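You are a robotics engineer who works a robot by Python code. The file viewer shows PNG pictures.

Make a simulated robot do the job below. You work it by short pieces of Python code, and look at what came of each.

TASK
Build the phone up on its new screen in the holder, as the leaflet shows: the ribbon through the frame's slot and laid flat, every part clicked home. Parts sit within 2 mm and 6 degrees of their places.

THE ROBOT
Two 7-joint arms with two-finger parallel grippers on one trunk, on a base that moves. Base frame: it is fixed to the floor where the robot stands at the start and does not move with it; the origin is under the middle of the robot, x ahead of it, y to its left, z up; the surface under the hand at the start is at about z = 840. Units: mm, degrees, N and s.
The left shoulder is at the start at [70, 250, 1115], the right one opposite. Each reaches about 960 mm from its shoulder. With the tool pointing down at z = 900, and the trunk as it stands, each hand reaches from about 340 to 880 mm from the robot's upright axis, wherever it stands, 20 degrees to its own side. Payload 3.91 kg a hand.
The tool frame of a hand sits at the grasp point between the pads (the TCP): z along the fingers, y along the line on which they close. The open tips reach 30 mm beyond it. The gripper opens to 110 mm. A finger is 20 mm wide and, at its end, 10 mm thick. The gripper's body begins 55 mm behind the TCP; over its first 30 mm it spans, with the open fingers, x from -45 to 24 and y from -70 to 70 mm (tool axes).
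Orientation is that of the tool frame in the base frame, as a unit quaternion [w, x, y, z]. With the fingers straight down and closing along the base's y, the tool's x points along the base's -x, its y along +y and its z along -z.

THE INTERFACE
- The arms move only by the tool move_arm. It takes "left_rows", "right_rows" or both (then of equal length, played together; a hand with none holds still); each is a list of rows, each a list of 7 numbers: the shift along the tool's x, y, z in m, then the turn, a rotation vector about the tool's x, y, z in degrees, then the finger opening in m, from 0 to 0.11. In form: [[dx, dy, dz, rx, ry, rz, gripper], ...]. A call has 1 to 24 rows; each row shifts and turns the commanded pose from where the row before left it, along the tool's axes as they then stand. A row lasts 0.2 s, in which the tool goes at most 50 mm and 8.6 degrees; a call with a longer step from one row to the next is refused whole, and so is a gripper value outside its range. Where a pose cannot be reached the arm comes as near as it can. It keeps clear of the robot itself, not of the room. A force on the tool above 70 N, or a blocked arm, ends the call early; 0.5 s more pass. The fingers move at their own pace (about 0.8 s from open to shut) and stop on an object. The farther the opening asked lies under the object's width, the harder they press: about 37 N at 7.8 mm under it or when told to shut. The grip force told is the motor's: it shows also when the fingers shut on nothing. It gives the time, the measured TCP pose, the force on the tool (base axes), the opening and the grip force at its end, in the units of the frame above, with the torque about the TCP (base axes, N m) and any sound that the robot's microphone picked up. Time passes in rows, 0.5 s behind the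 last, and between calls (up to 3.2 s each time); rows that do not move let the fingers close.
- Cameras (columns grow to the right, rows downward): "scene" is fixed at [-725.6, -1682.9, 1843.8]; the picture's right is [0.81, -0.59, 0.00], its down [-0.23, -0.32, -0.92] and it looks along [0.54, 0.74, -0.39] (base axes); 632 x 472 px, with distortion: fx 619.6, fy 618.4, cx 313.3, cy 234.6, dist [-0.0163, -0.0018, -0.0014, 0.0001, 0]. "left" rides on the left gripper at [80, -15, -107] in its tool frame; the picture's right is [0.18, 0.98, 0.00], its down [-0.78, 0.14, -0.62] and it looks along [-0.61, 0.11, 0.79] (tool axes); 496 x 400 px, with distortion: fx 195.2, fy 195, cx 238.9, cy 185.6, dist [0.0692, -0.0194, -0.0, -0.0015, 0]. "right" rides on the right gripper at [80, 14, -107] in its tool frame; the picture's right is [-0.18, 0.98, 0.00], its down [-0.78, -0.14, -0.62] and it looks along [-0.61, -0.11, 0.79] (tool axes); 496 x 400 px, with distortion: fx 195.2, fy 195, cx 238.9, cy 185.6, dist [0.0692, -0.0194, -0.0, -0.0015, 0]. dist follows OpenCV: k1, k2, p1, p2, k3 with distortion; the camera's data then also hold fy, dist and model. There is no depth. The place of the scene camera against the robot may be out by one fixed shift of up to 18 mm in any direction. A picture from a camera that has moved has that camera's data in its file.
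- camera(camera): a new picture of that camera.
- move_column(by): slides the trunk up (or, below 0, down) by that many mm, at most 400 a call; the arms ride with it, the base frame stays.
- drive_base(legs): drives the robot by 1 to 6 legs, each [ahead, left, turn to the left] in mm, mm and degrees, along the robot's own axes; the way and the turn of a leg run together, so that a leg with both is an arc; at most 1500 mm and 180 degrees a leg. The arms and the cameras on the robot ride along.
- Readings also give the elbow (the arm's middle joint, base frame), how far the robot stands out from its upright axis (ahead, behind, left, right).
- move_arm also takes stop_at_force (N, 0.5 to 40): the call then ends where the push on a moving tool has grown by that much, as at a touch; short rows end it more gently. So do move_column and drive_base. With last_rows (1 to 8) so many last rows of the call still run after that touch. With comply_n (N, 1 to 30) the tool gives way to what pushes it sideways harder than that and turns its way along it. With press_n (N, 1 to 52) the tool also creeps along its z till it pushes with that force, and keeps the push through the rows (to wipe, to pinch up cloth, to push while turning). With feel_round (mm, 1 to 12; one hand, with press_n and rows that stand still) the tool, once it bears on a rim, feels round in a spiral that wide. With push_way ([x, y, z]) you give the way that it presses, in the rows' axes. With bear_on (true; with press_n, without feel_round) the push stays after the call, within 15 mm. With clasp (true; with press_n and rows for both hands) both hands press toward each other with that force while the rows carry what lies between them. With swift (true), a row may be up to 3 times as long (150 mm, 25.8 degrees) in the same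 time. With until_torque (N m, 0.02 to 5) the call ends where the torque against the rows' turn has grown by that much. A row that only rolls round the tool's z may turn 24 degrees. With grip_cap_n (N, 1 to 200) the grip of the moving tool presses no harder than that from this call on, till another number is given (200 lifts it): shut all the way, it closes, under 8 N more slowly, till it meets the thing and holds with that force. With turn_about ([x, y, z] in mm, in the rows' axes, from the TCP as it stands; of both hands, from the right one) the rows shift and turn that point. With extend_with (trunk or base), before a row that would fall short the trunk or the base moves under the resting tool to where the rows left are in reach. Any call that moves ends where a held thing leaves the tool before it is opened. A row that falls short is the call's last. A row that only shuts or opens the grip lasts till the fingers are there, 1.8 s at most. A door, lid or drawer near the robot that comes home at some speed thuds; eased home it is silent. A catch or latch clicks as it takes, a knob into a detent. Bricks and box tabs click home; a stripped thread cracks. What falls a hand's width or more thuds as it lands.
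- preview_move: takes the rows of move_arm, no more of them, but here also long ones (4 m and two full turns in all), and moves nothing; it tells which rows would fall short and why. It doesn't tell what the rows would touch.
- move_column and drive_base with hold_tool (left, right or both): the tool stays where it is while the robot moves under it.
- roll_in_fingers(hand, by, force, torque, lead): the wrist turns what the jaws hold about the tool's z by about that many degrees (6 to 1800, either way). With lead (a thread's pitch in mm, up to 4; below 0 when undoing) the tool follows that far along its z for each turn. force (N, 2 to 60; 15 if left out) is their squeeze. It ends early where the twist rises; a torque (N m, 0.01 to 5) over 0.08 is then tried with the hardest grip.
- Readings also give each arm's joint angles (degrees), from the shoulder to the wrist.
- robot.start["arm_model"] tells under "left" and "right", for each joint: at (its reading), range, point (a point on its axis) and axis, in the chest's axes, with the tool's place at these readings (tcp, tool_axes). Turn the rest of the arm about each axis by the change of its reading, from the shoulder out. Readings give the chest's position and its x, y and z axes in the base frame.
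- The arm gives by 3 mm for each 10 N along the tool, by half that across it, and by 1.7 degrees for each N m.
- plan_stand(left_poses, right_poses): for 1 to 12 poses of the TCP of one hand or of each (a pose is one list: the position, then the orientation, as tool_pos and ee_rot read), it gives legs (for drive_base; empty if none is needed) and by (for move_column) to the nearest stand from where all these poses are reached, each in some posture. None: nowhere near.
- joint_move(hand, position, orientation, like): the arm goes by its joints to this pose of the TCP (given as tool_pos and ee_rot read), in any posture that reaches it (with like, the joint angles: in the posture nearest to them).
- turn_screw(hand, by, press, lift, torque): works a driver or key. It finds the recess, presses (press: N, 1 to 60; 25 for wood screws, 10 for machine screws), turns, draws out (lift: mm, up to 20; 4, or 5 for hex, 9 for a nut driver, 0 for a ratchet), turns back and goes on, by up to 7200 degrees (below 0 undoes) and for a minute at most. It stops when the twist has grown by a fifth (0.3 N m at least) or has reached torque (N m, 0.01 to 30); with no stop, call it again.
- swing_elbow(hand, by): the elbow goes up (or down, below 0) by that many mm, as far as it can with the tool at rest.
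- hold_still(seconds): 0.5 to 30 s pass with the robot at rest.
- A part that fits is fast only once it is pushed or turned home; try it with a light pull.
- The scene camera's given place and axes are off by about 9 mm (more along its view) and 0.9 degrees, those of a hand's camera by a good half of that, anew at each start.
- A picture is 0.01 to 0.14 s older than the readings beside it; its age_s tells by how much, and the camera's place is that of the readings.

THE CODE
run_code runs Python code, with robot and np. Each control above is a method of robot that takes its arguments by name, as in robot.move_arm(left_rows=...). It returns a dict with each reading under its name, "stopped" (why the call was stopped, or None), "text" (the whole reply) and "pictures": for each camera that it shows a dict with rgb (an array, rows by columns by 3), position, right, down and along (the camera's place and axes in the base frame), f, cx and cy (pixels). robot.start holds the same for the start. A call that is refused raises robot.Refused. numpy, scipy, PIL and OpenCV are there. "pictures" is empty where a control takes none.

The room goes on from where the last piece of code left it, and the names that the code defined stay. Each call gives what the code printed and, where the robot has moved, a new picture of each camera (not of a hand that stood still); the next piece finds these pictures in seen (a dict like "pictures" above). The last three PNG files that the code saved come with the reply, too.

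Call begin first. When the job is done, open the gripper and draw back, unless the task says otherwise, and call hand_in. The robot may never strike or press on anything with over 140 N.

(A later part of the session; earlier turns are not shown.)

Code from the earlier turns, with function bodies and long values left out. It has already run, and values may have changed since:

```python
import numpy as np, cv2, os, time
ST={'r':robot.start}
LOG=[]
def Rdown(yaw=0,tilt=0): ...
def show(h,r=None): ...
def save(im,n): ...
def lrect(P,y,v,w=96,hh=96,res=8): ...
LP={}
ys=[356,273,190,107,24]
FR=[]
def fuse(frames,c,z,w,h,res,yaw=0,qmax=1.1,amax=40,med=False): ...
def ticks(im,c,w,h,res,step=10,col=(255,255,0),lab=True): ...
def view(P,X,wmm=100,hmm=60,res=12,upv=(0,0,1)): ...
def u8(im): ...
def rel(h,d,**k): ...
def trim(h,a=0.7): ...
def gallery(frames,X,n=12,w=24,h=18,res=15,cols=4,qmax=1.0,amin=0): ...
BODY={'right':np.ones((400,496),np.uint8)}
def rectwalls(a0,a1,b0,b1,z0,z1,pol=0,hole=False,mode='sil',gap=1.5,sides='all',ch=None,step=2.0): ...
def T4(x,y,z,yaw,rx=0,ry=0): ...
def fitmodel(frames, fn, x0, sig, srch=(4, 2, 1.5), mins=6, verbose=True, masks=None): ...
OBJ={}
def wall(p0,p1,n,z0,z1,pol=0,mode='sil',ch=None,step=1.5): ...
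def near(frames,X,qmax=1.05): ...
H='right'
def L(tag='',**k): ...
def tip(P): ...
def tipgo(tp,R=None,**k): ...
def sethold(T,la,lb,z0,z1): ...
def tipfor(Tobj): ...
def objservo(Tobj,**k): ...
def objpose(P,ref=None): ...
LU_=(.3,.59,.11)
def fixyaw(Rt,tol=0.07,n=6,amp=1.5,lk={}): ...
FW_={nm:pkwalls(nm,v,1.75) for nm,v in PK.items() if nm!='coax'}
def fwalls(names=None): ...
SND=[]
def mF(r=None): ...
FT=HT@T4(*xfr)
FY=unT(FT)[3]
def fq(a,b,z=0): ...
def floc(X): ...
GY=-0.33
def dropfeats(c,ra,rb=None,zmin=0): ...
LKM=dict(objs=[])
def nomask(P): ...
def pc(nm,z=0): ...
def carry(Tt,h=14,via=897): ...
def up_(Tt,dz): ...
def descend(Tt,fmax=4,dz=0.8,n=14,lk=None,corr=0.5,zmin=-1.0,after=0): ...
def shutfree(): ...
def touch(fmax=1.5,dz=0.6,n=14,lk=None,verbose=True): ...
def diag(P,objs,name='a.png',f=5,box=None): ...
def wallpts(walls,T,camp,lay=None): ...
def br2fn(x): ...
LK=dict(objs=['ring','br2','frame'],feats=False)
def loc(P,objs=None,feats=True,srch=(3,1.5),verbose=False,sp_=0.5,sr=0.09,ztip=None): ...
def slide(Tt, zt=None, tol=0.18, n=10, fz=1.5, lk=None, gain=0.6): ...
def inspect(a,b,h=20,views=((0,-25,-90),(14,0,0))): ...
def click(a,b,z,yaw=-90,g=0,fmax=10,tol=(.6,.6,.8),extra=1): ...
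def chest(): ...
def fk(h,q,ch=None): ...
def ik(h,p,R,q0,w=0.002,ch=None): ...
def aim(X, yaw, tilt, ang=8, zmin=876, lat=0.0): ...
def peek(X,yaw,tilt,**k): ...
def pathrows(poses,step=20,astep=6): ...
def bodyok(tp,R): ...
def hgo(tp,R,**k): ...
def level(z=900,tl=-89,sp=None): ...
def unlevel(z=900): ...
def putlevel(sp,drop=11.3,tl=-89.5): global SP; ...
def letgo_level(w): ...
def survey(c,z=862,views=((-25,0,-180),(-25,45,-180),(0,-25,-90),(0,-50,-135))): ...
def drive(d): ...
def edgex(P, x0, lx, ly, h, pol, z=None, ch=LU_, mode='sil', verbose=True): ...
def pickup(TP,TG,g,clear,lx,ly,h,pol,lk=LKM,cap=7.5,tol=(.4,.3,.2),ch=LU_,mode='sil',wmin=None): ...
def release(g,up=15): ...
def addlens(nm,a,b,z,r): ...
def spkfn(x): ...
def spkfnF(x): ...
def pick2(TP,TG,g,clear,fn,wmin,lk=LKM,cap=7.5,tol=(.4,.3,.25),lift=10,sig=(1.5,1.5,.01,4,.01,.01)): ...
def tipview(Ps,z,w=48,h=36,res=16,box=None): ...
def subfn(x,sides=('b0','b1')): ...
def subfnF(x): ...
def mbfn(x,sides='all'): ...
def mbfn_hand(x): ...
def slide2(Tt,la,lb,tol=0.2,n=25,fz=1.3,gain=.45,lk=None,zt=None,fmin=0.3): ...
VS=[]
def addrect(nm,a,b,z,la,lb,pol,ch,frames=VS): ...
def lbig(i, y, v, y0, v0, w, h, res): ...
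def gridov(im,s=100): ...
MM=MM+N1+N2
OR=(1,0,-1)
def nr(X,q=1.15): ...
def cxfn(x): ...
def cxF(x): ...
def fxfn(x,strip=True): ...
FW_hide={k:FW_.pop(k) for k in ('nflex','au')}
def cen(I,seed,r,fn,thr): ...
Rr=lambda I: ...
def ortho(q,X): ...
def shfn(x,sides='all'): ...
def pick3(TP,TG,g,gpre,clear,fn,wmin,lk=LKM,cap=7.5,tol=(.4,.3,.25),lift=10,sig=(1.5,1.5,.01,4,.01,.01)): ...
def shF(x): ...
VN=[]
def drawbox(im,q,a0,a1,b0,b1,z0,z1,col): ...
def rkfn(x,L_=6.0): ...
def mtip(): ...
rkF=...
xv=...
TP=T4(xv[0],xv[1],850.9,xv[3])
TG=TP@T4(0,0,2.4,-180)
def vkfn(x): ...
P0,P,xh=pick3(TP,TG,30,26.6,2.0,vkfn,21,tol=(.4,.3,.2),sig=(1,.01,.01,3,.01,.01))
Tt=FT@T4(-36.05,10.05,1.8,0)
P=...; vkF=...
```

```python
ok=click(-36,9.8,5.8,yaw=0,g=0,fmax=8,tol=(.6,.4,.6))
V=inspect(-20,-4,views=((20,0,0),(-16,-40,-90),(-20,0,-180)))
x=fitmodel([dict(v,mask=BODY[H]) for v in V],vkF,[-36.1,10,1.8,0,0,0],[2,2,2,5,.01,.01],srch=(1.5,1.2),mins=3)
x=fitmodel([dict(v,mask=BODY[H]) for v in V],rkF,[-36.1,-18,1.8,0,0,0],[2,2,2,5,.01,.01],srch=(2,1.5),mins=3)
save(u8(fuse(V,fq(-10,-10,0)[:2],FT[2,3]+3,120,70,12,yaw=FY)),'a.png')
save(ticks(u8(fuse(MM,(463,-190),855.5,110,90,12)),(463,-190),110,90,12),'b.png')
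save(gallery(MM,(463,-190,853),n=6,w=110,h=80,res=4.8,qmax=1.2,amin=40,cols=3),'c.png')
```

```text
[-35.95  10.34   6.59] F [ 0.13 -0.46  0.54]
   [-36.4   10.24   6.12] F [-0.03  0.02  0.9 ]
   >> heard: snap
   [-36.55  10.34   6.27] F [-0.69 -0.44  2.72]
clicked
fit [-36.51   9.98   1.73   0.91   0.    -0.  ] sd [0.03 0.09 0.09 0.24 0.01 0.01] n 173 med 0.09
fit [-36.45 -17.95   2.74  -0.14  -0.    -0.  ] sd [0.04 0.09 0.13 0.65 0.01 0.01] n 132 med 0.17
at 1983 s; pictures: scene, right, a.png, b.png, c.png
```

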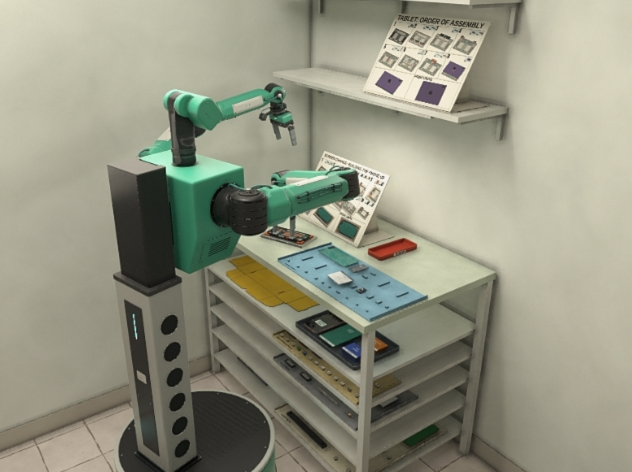

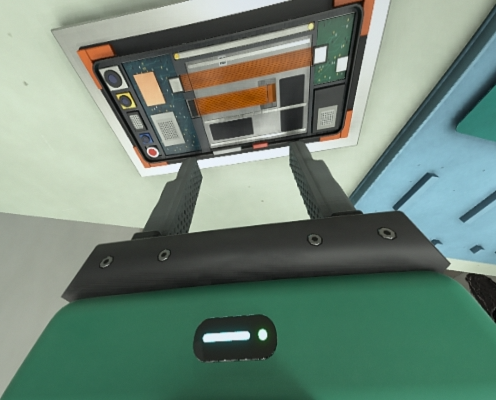

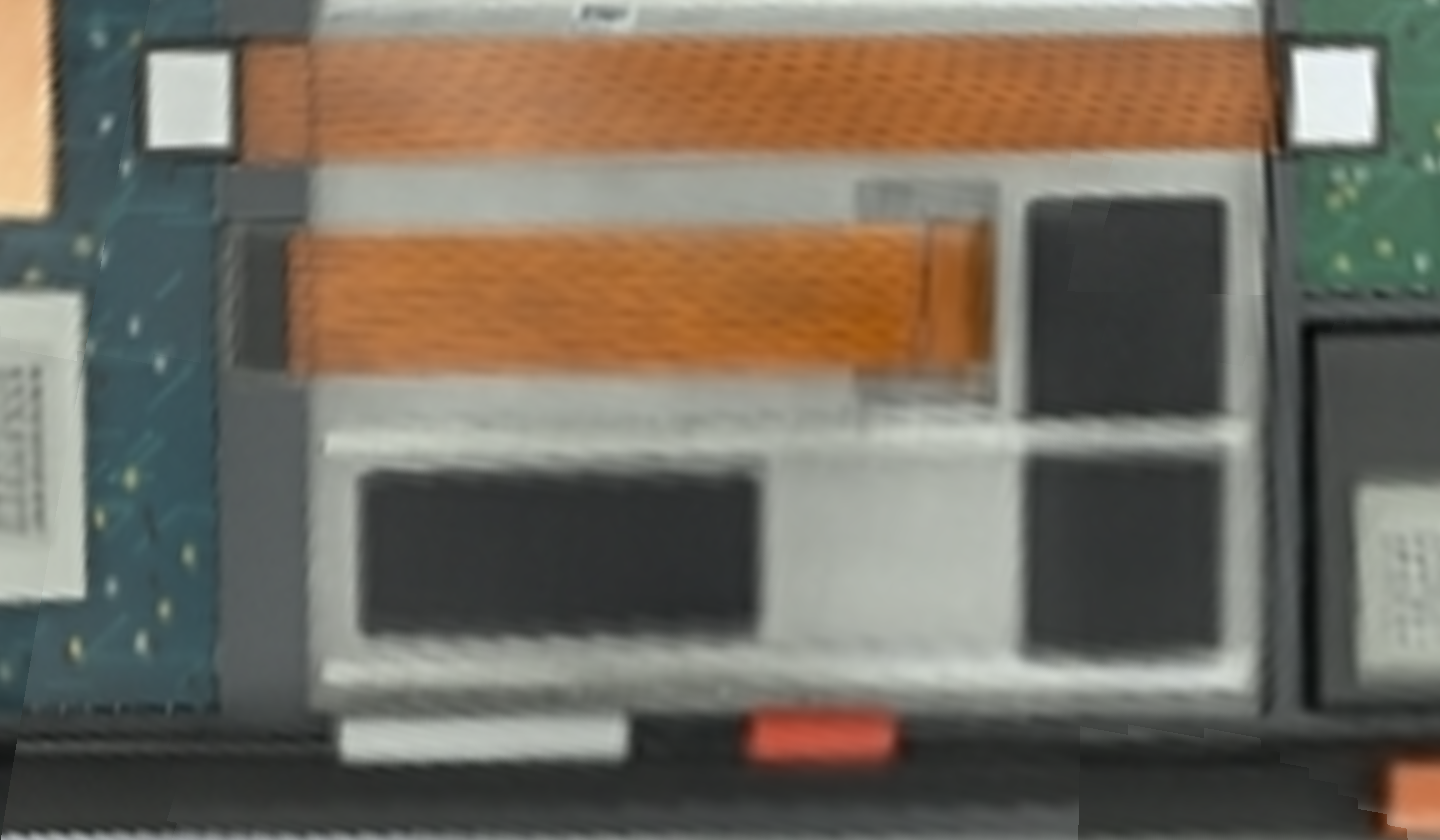

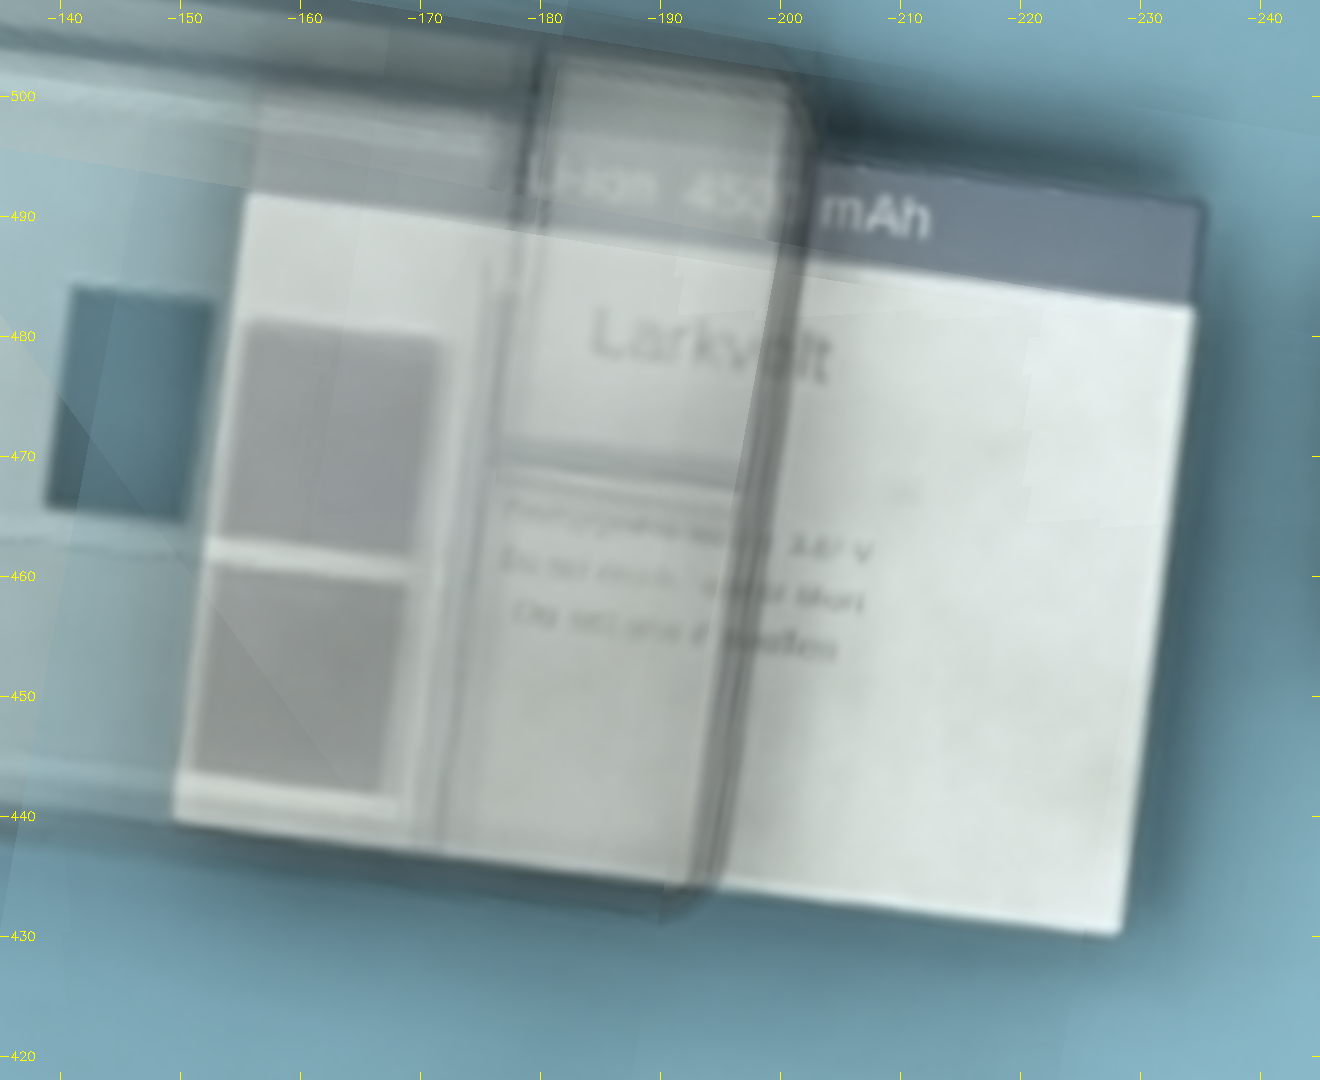

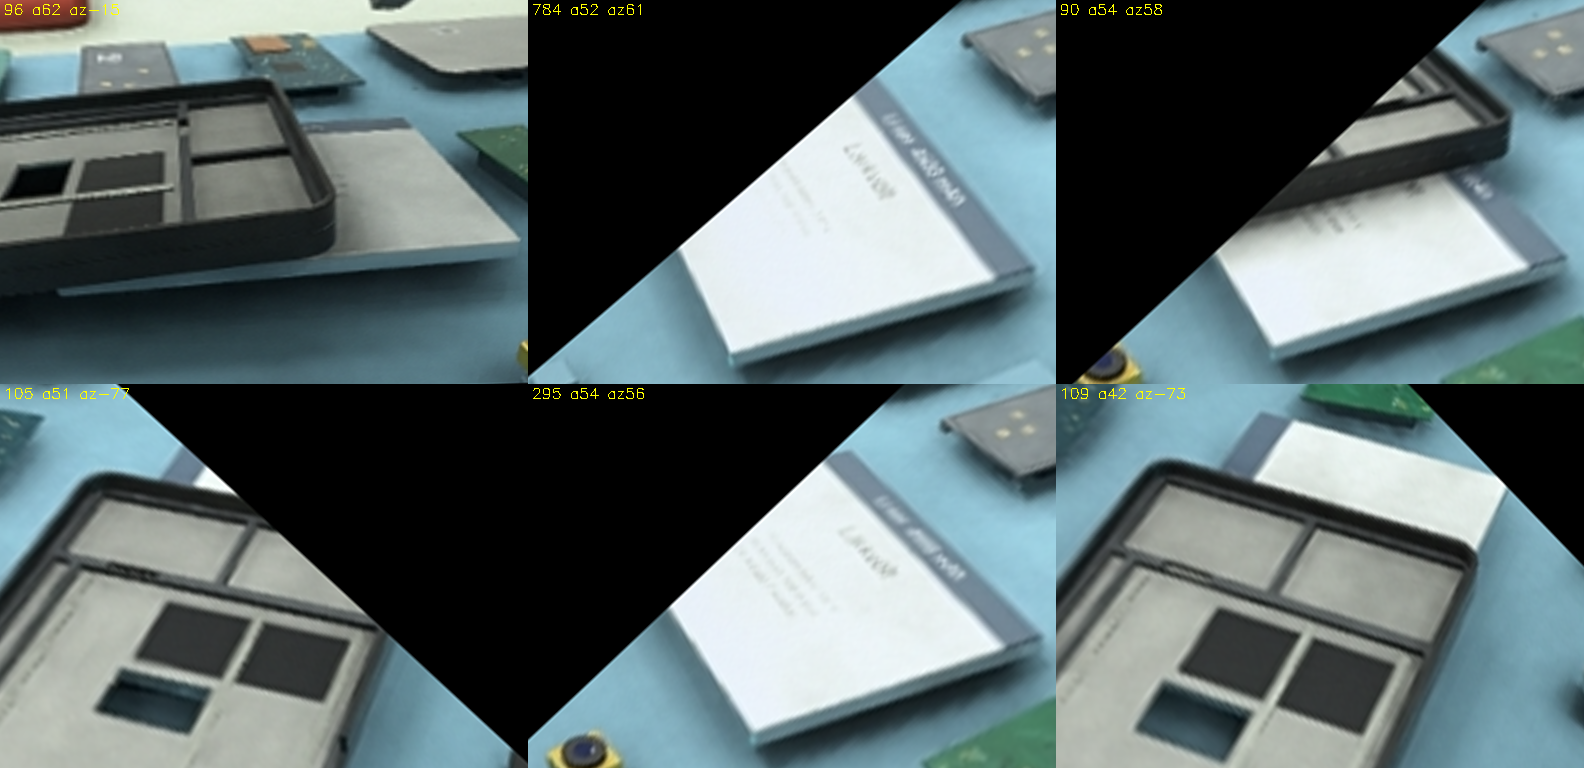

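```python
VV=[p for p in FR if p['id']>VN[0]['id']-1 and p['tag']=='insp']
addrect('shield',-12.1,52,2.8,25.8,17.8,-1,(1,0,0),frames=VV)
addrect('cam1',26.95,72.5,4,13,13,-1,LU_,frames=VV+VS)
addrect('ear',-2.1,72.5,3.7,10,7,-1,LU_,frames=VV+VS)
OBJ['frame']=(fwalls(),FT)
rel(H,[0,0,25],low=True,step=10,quiet=True)
N3=[]
for tp,yw in (((440,-190,884),-180),((463,-215,884),-90),((490,-190,884),0)):
    tipgo(tp,Rdown(yw),g=105,quiet=True,still=2,step=30,astep=6); trim(H,.4); N3.append(L('m3',**LKM)); print(N3[-1]['q'],N3[-1]['sd'])
MM=MM+N3
fs=[p for p in near(MM,(465,-192,855),1.15) if p['id']>280]; print(len(fs))
def btfn(x):
    X,Y,z,yaw,la,lb,bw=x[:7]; rx,ry=(x[7:9] if len(x)>7 else (0,0))
    W=[wall((-la/2,-lb/2+2),(-la/2,lb/2-2),(-1,0),0,0,-1,'top',(1,0,0),2),wall((la/2-bw,-lb/2+2),(la/2-bw,lb/2-2),(1,0),0,0,-1,'top',(1,0,0),2),wall((la/2,-lb/2+2),(la/2,lb/2-2),(1,0),0,0,1,'top',(-1,1,0),2)]
    W+=[wall((-la/2+2,s*lb/2),(la/2-bw-2,s*lb/2),(0,s),0,0,-1,'top',(1,0,0),2) for s in (1,-1)]
    return W,T4(X,Y,z,yaw,rx,ry)
xbt=fitmodel(fs,btfn,[465.5,-192.5,855.6,-7,62,80,9,0,0],[2,2,2,3,1,1,1,1,1],srch=(3,1.5),mins=4)
save(ticks(u8(fuse(fs,(465,-192),855.5,110,90,12)),(465,-192),110,90,12),'b.png')
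```

```text
fit [-12.21  51.91   2.83   0.01  25.75  17.79] sd [0.02 0.02 0.04 0.01 0.04 0.03] n 971 med 0.12
fit [26.7  72.45  4.09  0.   12.76 12.82] sd [0.02 0.03 0.06 0.01 0.04 0.04] n 522 med 0.18
fit [-2.1  72.4   4.01 -0.   10.36  6.77] sd [0.03 0.03 0.06 0.01 0.05 0.04] n 408 med 0.16
(0, 0, 29, 0.09) [0.07 0.06 0.13]
(0, 0, 16, 0.05) [0.07 0.06 0.1 ]
(0, 0, 30, 0.07) [0.05 0.05 0.06]
10
fit [ 465.36 -192.48  855.14   -6.95   61.51   79.47    8.72   -0.08   -0.41] sd [0.02 0.02 0.03 0.03 0.04 0.03 0.04 0.05 0.06] n 1288 med 0.1
at 1995 s; pictures: scene, right, b.png
```

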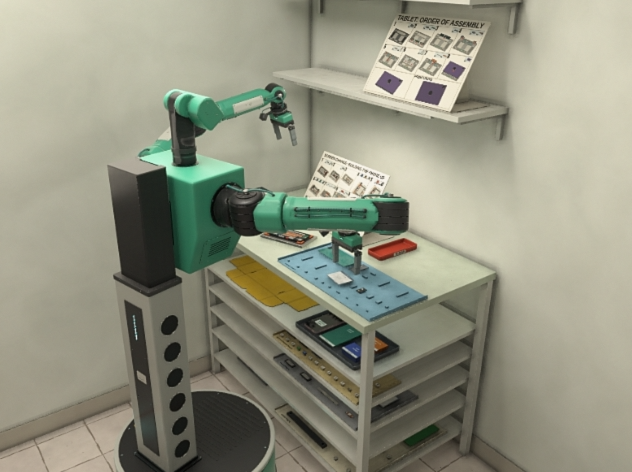

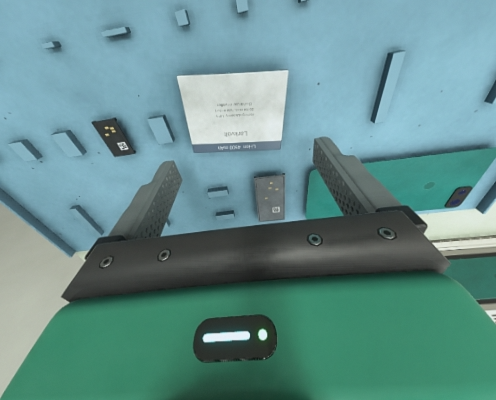

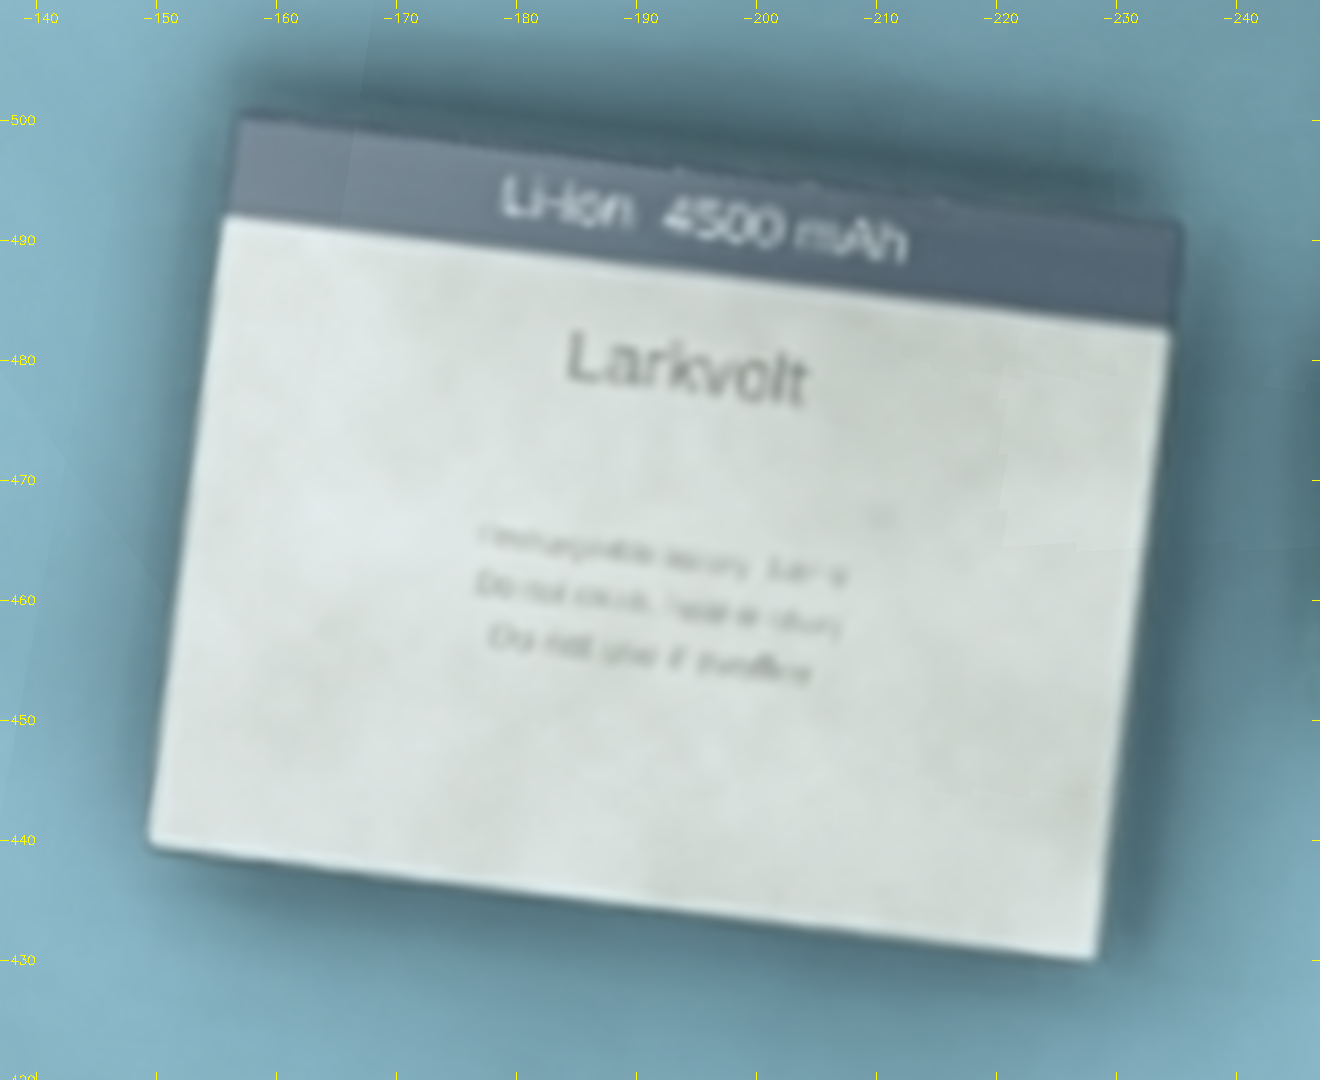

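```python
TP=T4(465.36,-192.48,851.0,-6.95); TG=TP@T4(12,0,2.0,0)
def bth(x):
    W,_=btfn([0,0,0,0,*xbt[4:7]])
    W=[dict(w,z0=4.14,z1=4.14) for w in W[:2]]+[wall((-29,s*xbt[5]/2),(-4,s*xbt[5]/2),(0,s),4.14,4.14,-1,'top',(1,0,0),1.5) for s in (1,-1)]
    return W,T4(*x[:6])
dropfeats((465.4,-192.5),38,46,852.5)
P0,P,xh=pick3(TP,TG,87,82.6,2.8,bth,77,cap=12,tol=(.4,.3,.25),sig=(1.5,1.5,1,3,2,2),lift=6)
print(mF(),ST['r'][H+'_grasp_force'])
save(tipview([P0,P],2.2,w=96,h=100,res=8),'a.png')
```

```text
servo n 6 err [ 0.24  0.23 -0.12 -0.17 -0.03  0.06] (0, 0, 24, 0.06) F [-0.4, -0.9, 0.9]
grip w 82.2 gf 0.0 F [-0.2, 0.8, 0.5]
before [-11.46   0.22  -2.6    0.09  -0.18  -0.17]
fit [-11.49   0.22  -2.44   0.04  -0.37  -0.63] sd [0.07 0.06 0.14 0.18 0.44 0.2 ] n 110 med 0.07
shut w 79.6 gf 9.8 F [-0.14  0.35  0.02]
shut [-11.74  -0.54  -2.66   0.04  -0.05   0.03]
fit [-11.79  -0.33  -2.34   0.04  -0.03  -0.24] sd [0.07 0.06 0.14 0.17 0.43 0.2 ] n 110 med 0.05
bias [-0.03 -0.    0.16 -0.05 -0.19 -0.46] in hand [-11.76  -0.33  -2.5    0.09   0.16   0.22] w 79.6
[-1.2  0.2 -0.9] 10.0
at 2005 s; pictures: scene, right, a.png
```

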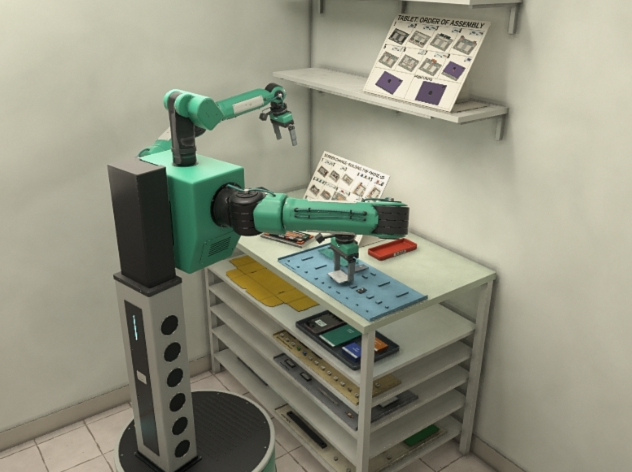

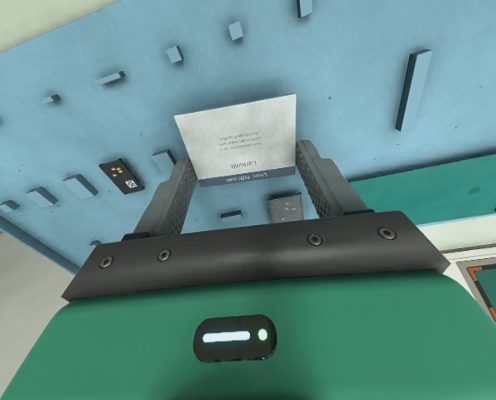

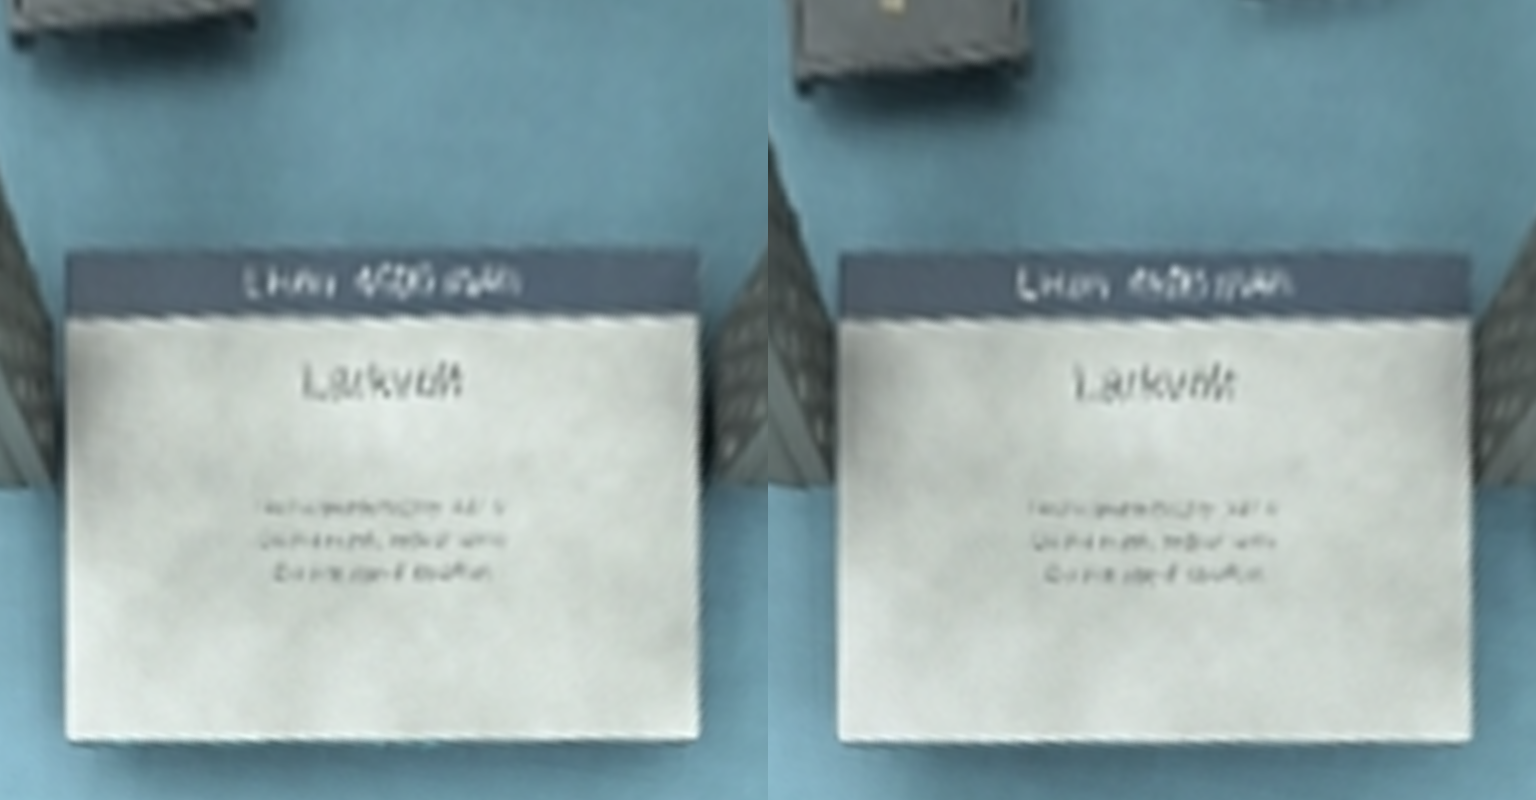

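```python
print(SND)
ims=[u8(lrect(LP[1+c],ys[c],232,res=8)) for c in range(5)]
save(np.hstack(ims[:2]),'a.png'); save(np.hstack(ims[2:4]),'b.png')
save(np.vstack([gallery(VV+VS,fq(0,26,1),n=4,w=32,h=24,res=12.5,qmax=1.1,amin=25),gallery(VV+VS,fq(0,-28,1),n=4,w=32,h=24,res=12.5,qmax=1.1,amin=25)]),'c.png')
```

```text
[(548.4, 'heard: snap'), (631.4, 'heard: snap'), (958.5, 'heard: snap'), (1020.9, 'heard: snap'), (1150.2, 'heard: snap'), (1213.8, 'heard: snap'), (1283.2, 'heard: snap'), (1403.0, 'heard: snap'), (1654.4, 'heard: snap'), (1724.3, 'heard: snap'), (1783.9, 'heard: snap'), (1897.1, 'heard: snap'), (1972.7, 'heard: snap')]
at 2005 s; pictures: a.png, b.png, c.png
```

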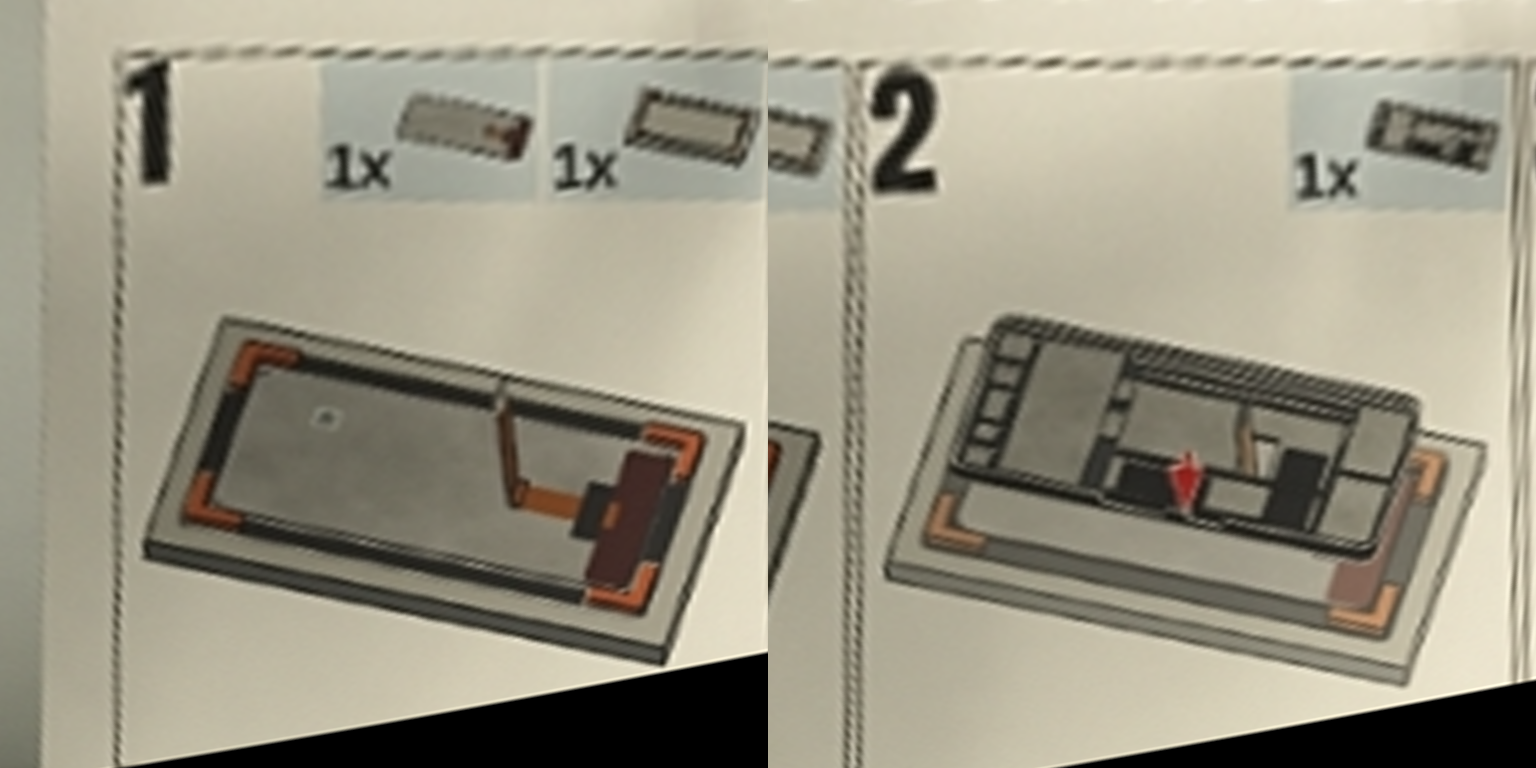

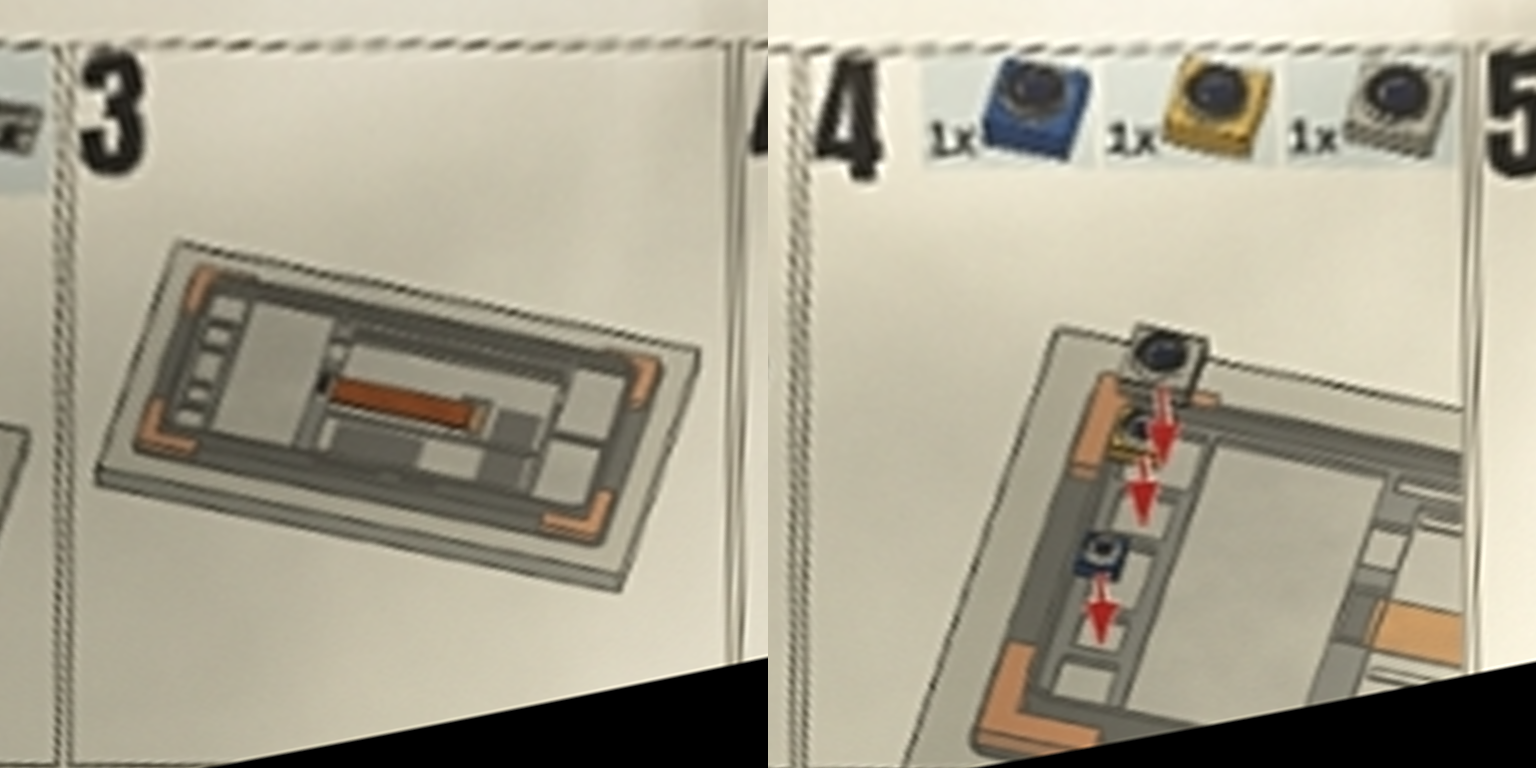

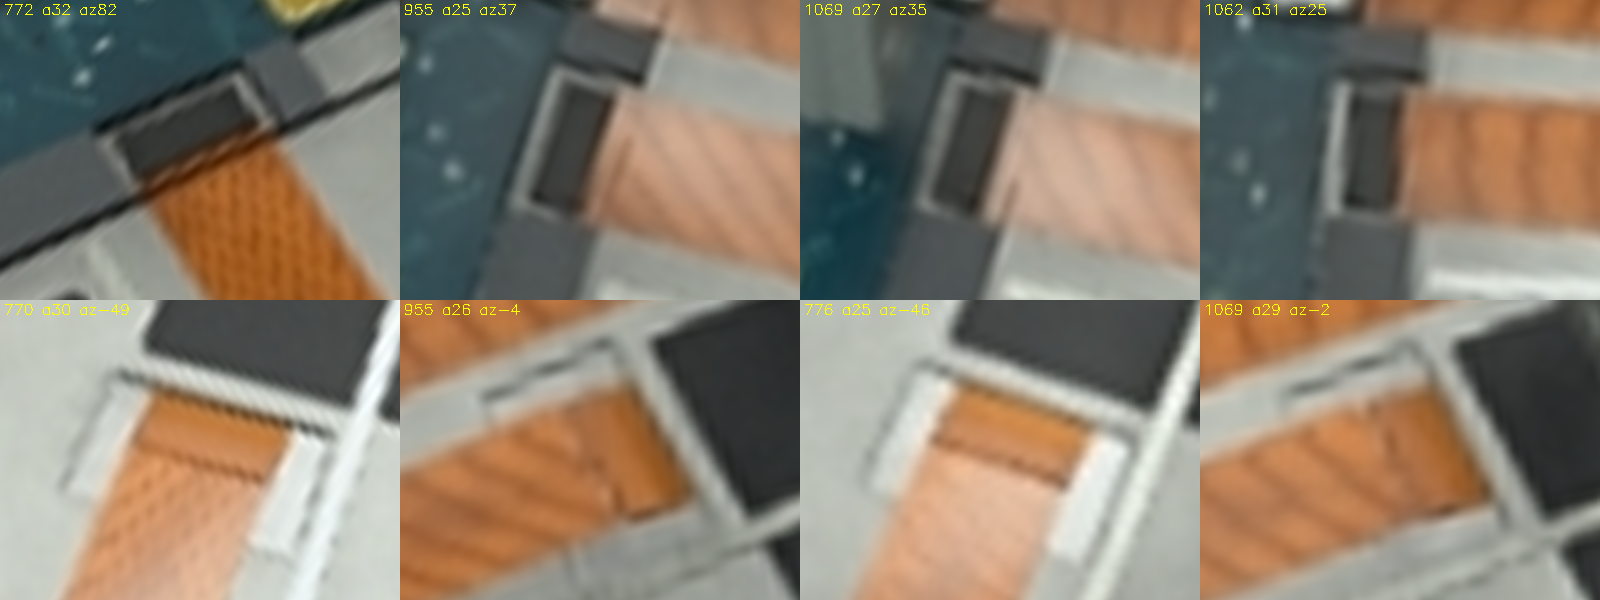

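```python
print(type(LOG),len(LOG)); print(LOG[:3] if len(LOG) else '')
for Pp in FR[200:345]:
    t_=floc(tip(Pp))
    if abs(t_[0])<45 and abs(t_[1])<90 and t_[2]<25: print(Pp['id'],Pp['tag'],Pp['w'] if np.isscalar(Pp['w']) else '',np.round(t_,1),end=' | ')
print()
fs=VV+VS
for b0,b1 in ((10,22),(-5,8),(-20,-8)):
    x=fitmodel(fs,lambda x:([wall((x[0]+s*x[2]/2,b0),(x[0]+s*x[2]/2,b1),(s,0),x[1],x[1],-1,'top',OR,1) for s in (1,-1)],FT),[0,.5,11.7],[1,1,1],srch=(2,1.5),mins=4)
x=fitmodel(fs,lambda x:([wall((x[0]+s*x[2]/2,-30),(x[0]+s*x[2]/2,10),(s,0),x[1],x[1],-1,'top',OR,1) for s in (1,-1)],FT),[16.9,.5,10],[1,1,1],srch=(2,1.5),mins=4)
```

```text
<class 'list'> 0

200 servo 70.3 [-0.5  0.3 -0.8] | 201 servo 70.3 [ 0.6 -0.1 -0.4] | 202 servo 70.3 [0.9 0.1 0.2] | 203 servo 70.3 [-0.3  0.5 -0.7] | 204 servo 70.3 [ 0.   0.3 -0.6] | 205  70.3 [-0.4  0.2 -1.3] | 206  70.3 [-0.1  0.4 -1.5] | 207  70.3 [ 0.2  0.2 -2. ] | 208  70.3 [ 0.2  0.2 -2. ] | 209  70.3 [ 0.1  0.  -2. ] | 228 servo 74.5 [-0.5 -0.6 10.4] | 229 servo 74.5 [-0.7 -0.4 10.6] | 230 servo 74.5 [-0.4 -1.1 10.7] | 231 servo 74.5 [-0.5 -0.4 11.1] | 232 servo 74.5 [-0.6 -0.3 10.7] | 233 servo 74.5 [-0.6 -0.3 10.7] | 234 servo 74.5 [-0.3 -0.3  6. ] | 235 servo 74.5 [-0.3 -0.3  5.5] | 236 servo 74.5 [ 0.5 -0.7  4.5] | 237 servo 74.5 [ 0.5 -0.4  5. ] | 238 servo 74.5 [ 0.5 -0.3  5. ] | 239 servo 74.5 [0.4 0.3 5. ] | 240 servo 74.5 [-0.   0.7  4.8] | 241 servo 74.5 [-0.4 -0.1  5. ] | 242 servo 74.5 [-0.2 -0.5  5.5] | 243 servo 74.5 [-0.  -0.3  5.3] | 244  74.5 [-0.  -0.3  5.3] | 245  74.5 [0.6 0.2 4. ] | 246  74.5 [0.5 0.2 2.7] | 247  74.5 [-0.  -0.1  2.6] | 248  74.5 [0.3 0.1 1.3] | 249  74.5 [-0.1 -0.2  1.2] | 250  74.5 [ 0.5  0.1 -0.8] | 251  74.5 [ 0.5  0.1 -0.8] | 252  74.5 [ 0.   0.1 -0.8] | 253  74.5 [-0.1  0.1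 -0.9] | 254  74.5 [-0.1  0.1 -0.9] | 273 rib 0.0 [ 1.6  6.  14.5] | 274 servo 0.0 [ 1.6  6.  14.5] | 275 servo 0.0 [ 1.5 11.2  8.9] | 276  0.0 [ 1.3 11.4  4.6] | 277  0.0 [ 1.1 11.4  3.4] | 278  0.0 [ 0.6 11.1  2.4] | 279  0.0 [ 0.2 11.2  1.2] | 280  0.0 [ 0.9 11.4  0.7] | 281  0.0 [ 0.9 11.4  0.6] | 282  0.0 [ 0.9 11.4  0.6] | 283  0.0 [ 0.9 11.4  0.5] | 285 rib 110.2 [ 2.   9.3 24.4] | 309 servo 9.0 [12.9 67.8 12.9] | 310 servo 9.0 [13.5 69.6 10.8] | 311 servo 9.0 [13.  69.4 10.5] | 312 servo 9.0 [13.1 69.3  7.1] | 313 servo 9.0 [13.2 69.7  6.2] | 314 servo 9.0 [13.3 69.4  5.7] | 315  9.0 [13.3 69.4  5.7] | 316  9.0 [13.1 69.   4. ] | 317  9.0 [13.4 69.3  3. ] | 318  9.0 [13.4 69.3  3. ] | 319  8.9 [13.3 69.3  2.8] | 320  8.9 [13.3 69.3  2.7] | 321  8.9 [13.3 69.3  2.8] | 322  9.0 [13.3 69.4  2.8] | 323  9.0 [13.4 69.4  2.8] | 324  9.0 [13.4 69.4  2.8] | 325  9.0 [13.4 69.3  2.7] | 326  9.0 [13.4 69.4  2.7] | 327  14.2 [13.5 69.4  3. ] | 328 c2 110.0 [11.8 42.5 20.3] | 329 c2 110.0 [24.5 70.4 22.5] | 330 c2 110.0 [24.3 19.9 22.4] | 332 servo 0.0 [12.8 68.3 10.2] | 333 servo 0.0 [13.  68.5  7.9] | 334 servo 0.0 [12.9 69.5  7.7] | 335  0.0 [12.3 69.5  6.4] | 336  0.0 [13.3 69.1  5.2] | 337  0.0 [13.3 69.4  5.5] | 
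fit [-0.08  0.44 11.87] sd [0.01 0.06 0.03] n 512 med 0.07
fit [-0.11  0.52 11.85] sd [0.01 0.05 0.03] n 560 med 0.08
fit [-0.17  0.54 11.9 ] sd [0.02 0.06 0.03] n 516 med 0.08
fit [16.82  0.6   9.92] sd [0.01 0.03 0.02] n 1115 med 0.08
at 2005 s; pictures: none, as the robot has not moved
```

```python
sethold(T4(-11.76,-0.35,-2.55,0.07),62,80,0,4.5)
Tt=pc('batt',0.8)
for k in ('batt','p1','p2','p3'): FW_hide[k]=FW_.pop(k)
OBJ['frame']=(fwalls(),FT); print(list(FW_))
carry(Tt,h=12)
P=objservo(up_(Tt,7.5),tol=(.3,.3,.6),lk=LK,gain=.6); print(P['sd'])
P=fixyaw(tipfor(Tt)[1],lk=LK,tol=.08)
f1=fitmodel([nomask(P)],bth,xh,[1.5,1.5,1,3,2,2],srch=(2,1.5),mins=3); print(objpose(P,Tt))
save(tipview([P],1.8,w=110,h=110,res=10),'a.png')
```

```text
['nrib', 'cu', 'grille', 'usb', 'dot', 'shield', 'cam1', 'ear']
  servo n 4 err [ 0.25 -0.05 -0.37  0.34  0.07 -0.25] (297, 0.09, 0, 0) F [0.0, 0.4, -0.5]
[0.04 0.06 0.09]
  yaw err -0.25  yaw err -0.29  yaw err 0.13  yaw err 0.11  yaw err -0.26  yaw err 0.01
fit [-11.87  -0.33  -2.19   0.14   0.1   -0.07] sd [0.08 0.06 0.14 0.18 0.43 0.2 ] n 110 med 0.06
[ 0.33  0.23  7.05 -0.01 -0.08 -0.19]
at 2020 s; pictures: scene, right, a.png
```

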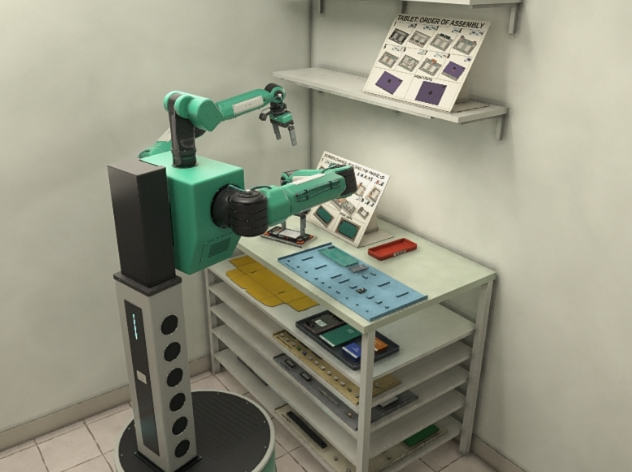

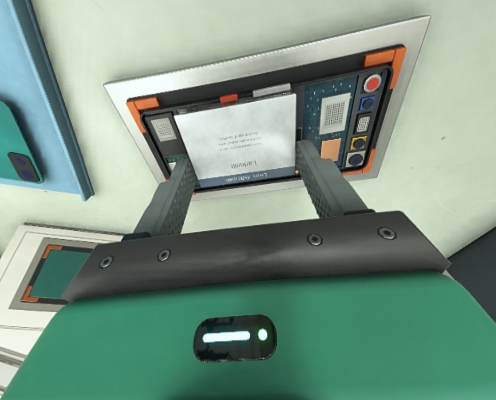

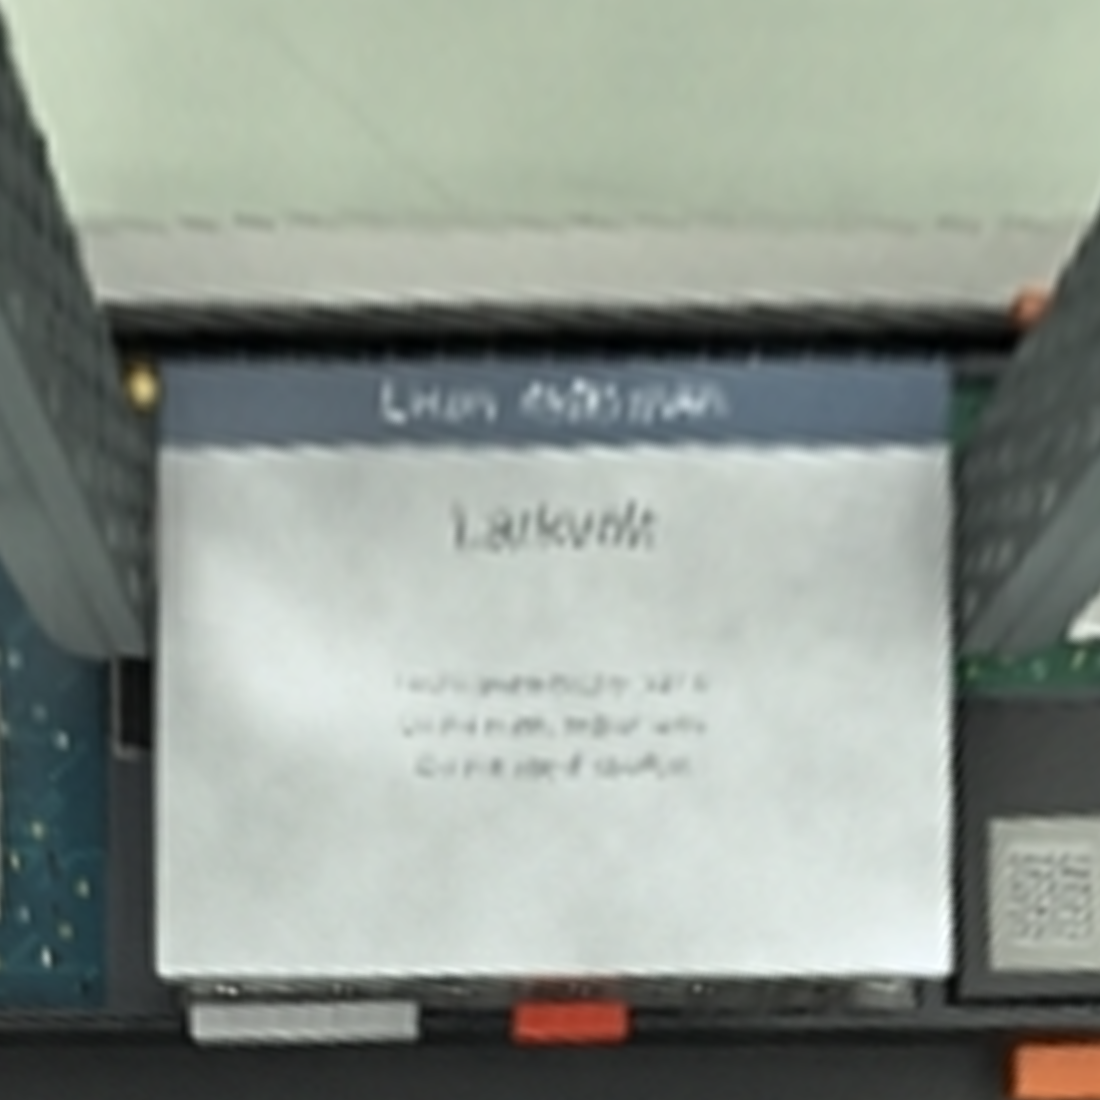

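```python
P,o,f=descend(Tt,fmax=1.2,dz=0.8,n=8,corr=.5,zmin=2.8)
if f[2]<1.2:
    P=objservo(up_(Tt,2.0),tol=(.18,.18,.45),lk=LK,gain=.45,n=14); print(objpose(P,Tt))
    P,o,f=descend(Tt,fmax=2.0,dz=0.5,n=10,corr=.3,zmin=-.6)
```

```text
[ 0.23  0.08  6.96 -0.23 -0.12 -0.17] F [ 0.04 -0.32 -0.73]
   [-0.26 -0.14  5.74 -0.26 -0.18 -0.17] F [-0.22 -0.12 -0.44]
   [ 0.12  0.12  5.48 -0.24 -0.17 -0.19] F [-0.01 -0.1  -0.45]
   [ 0.05  0.09  4.08 -0.26 -0.18 -0.18] F [-0.26  0.39 -0.72]
   [ 0.47  0.26  2.89 -0.29 -0.2  -0.17] F [ 0.07  0.01 -0.57]
   [-0.05  0.03  2.7  -0.29 -0.2  -0.18] F [-0.03  0.14 -0.54]
  servo n 5 err [ 0.05  0.04 -0.26  0.17  0.17  0.3 ] (305, 0.1, 0, 0) F [0.1, 0.0, -0.8]
[-0.05 -0.04  2.26 -0.3  -0.17 -0.17]
   [ 0.25  0.16  1.99 -0.26 -0.16 -0.18] F [ 0.18 -0.18 -0.29]
   [ 0.02 -0.07  1.31 -0.27 -0.2  -0.17] F [-0.3   0.11 -0.63]
   [ 0.08 -0.09  1.33 -0.28 -0.2  -0.18] F [ 0.11 -0.07 -0.34]
   [ 0.08 -0.08  1.34 -0.29 -0.2  -0.17] F [-0.02  0.29 -0.71]
   [ 0.4   0.08  0.03 -0.22 -0.19 -0.23] F [ 0.25  0.27 -0.64]
   [-0.05 -0.15 -0.16 -0.22 -0.19 -0.21] F [ 0.05  0.1  -0.52]
   [ 0.33  0.   -0.26 -0.2  -0.18 -0.22] F [ 0.12 -0.    0.02]
   >> heard: snap
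   [-0.04  0.05 -0.34 -0.28 -0.07 -0.17] F [0.9  0.36 2.41]
at 2037 s; pictures: scene, right
```

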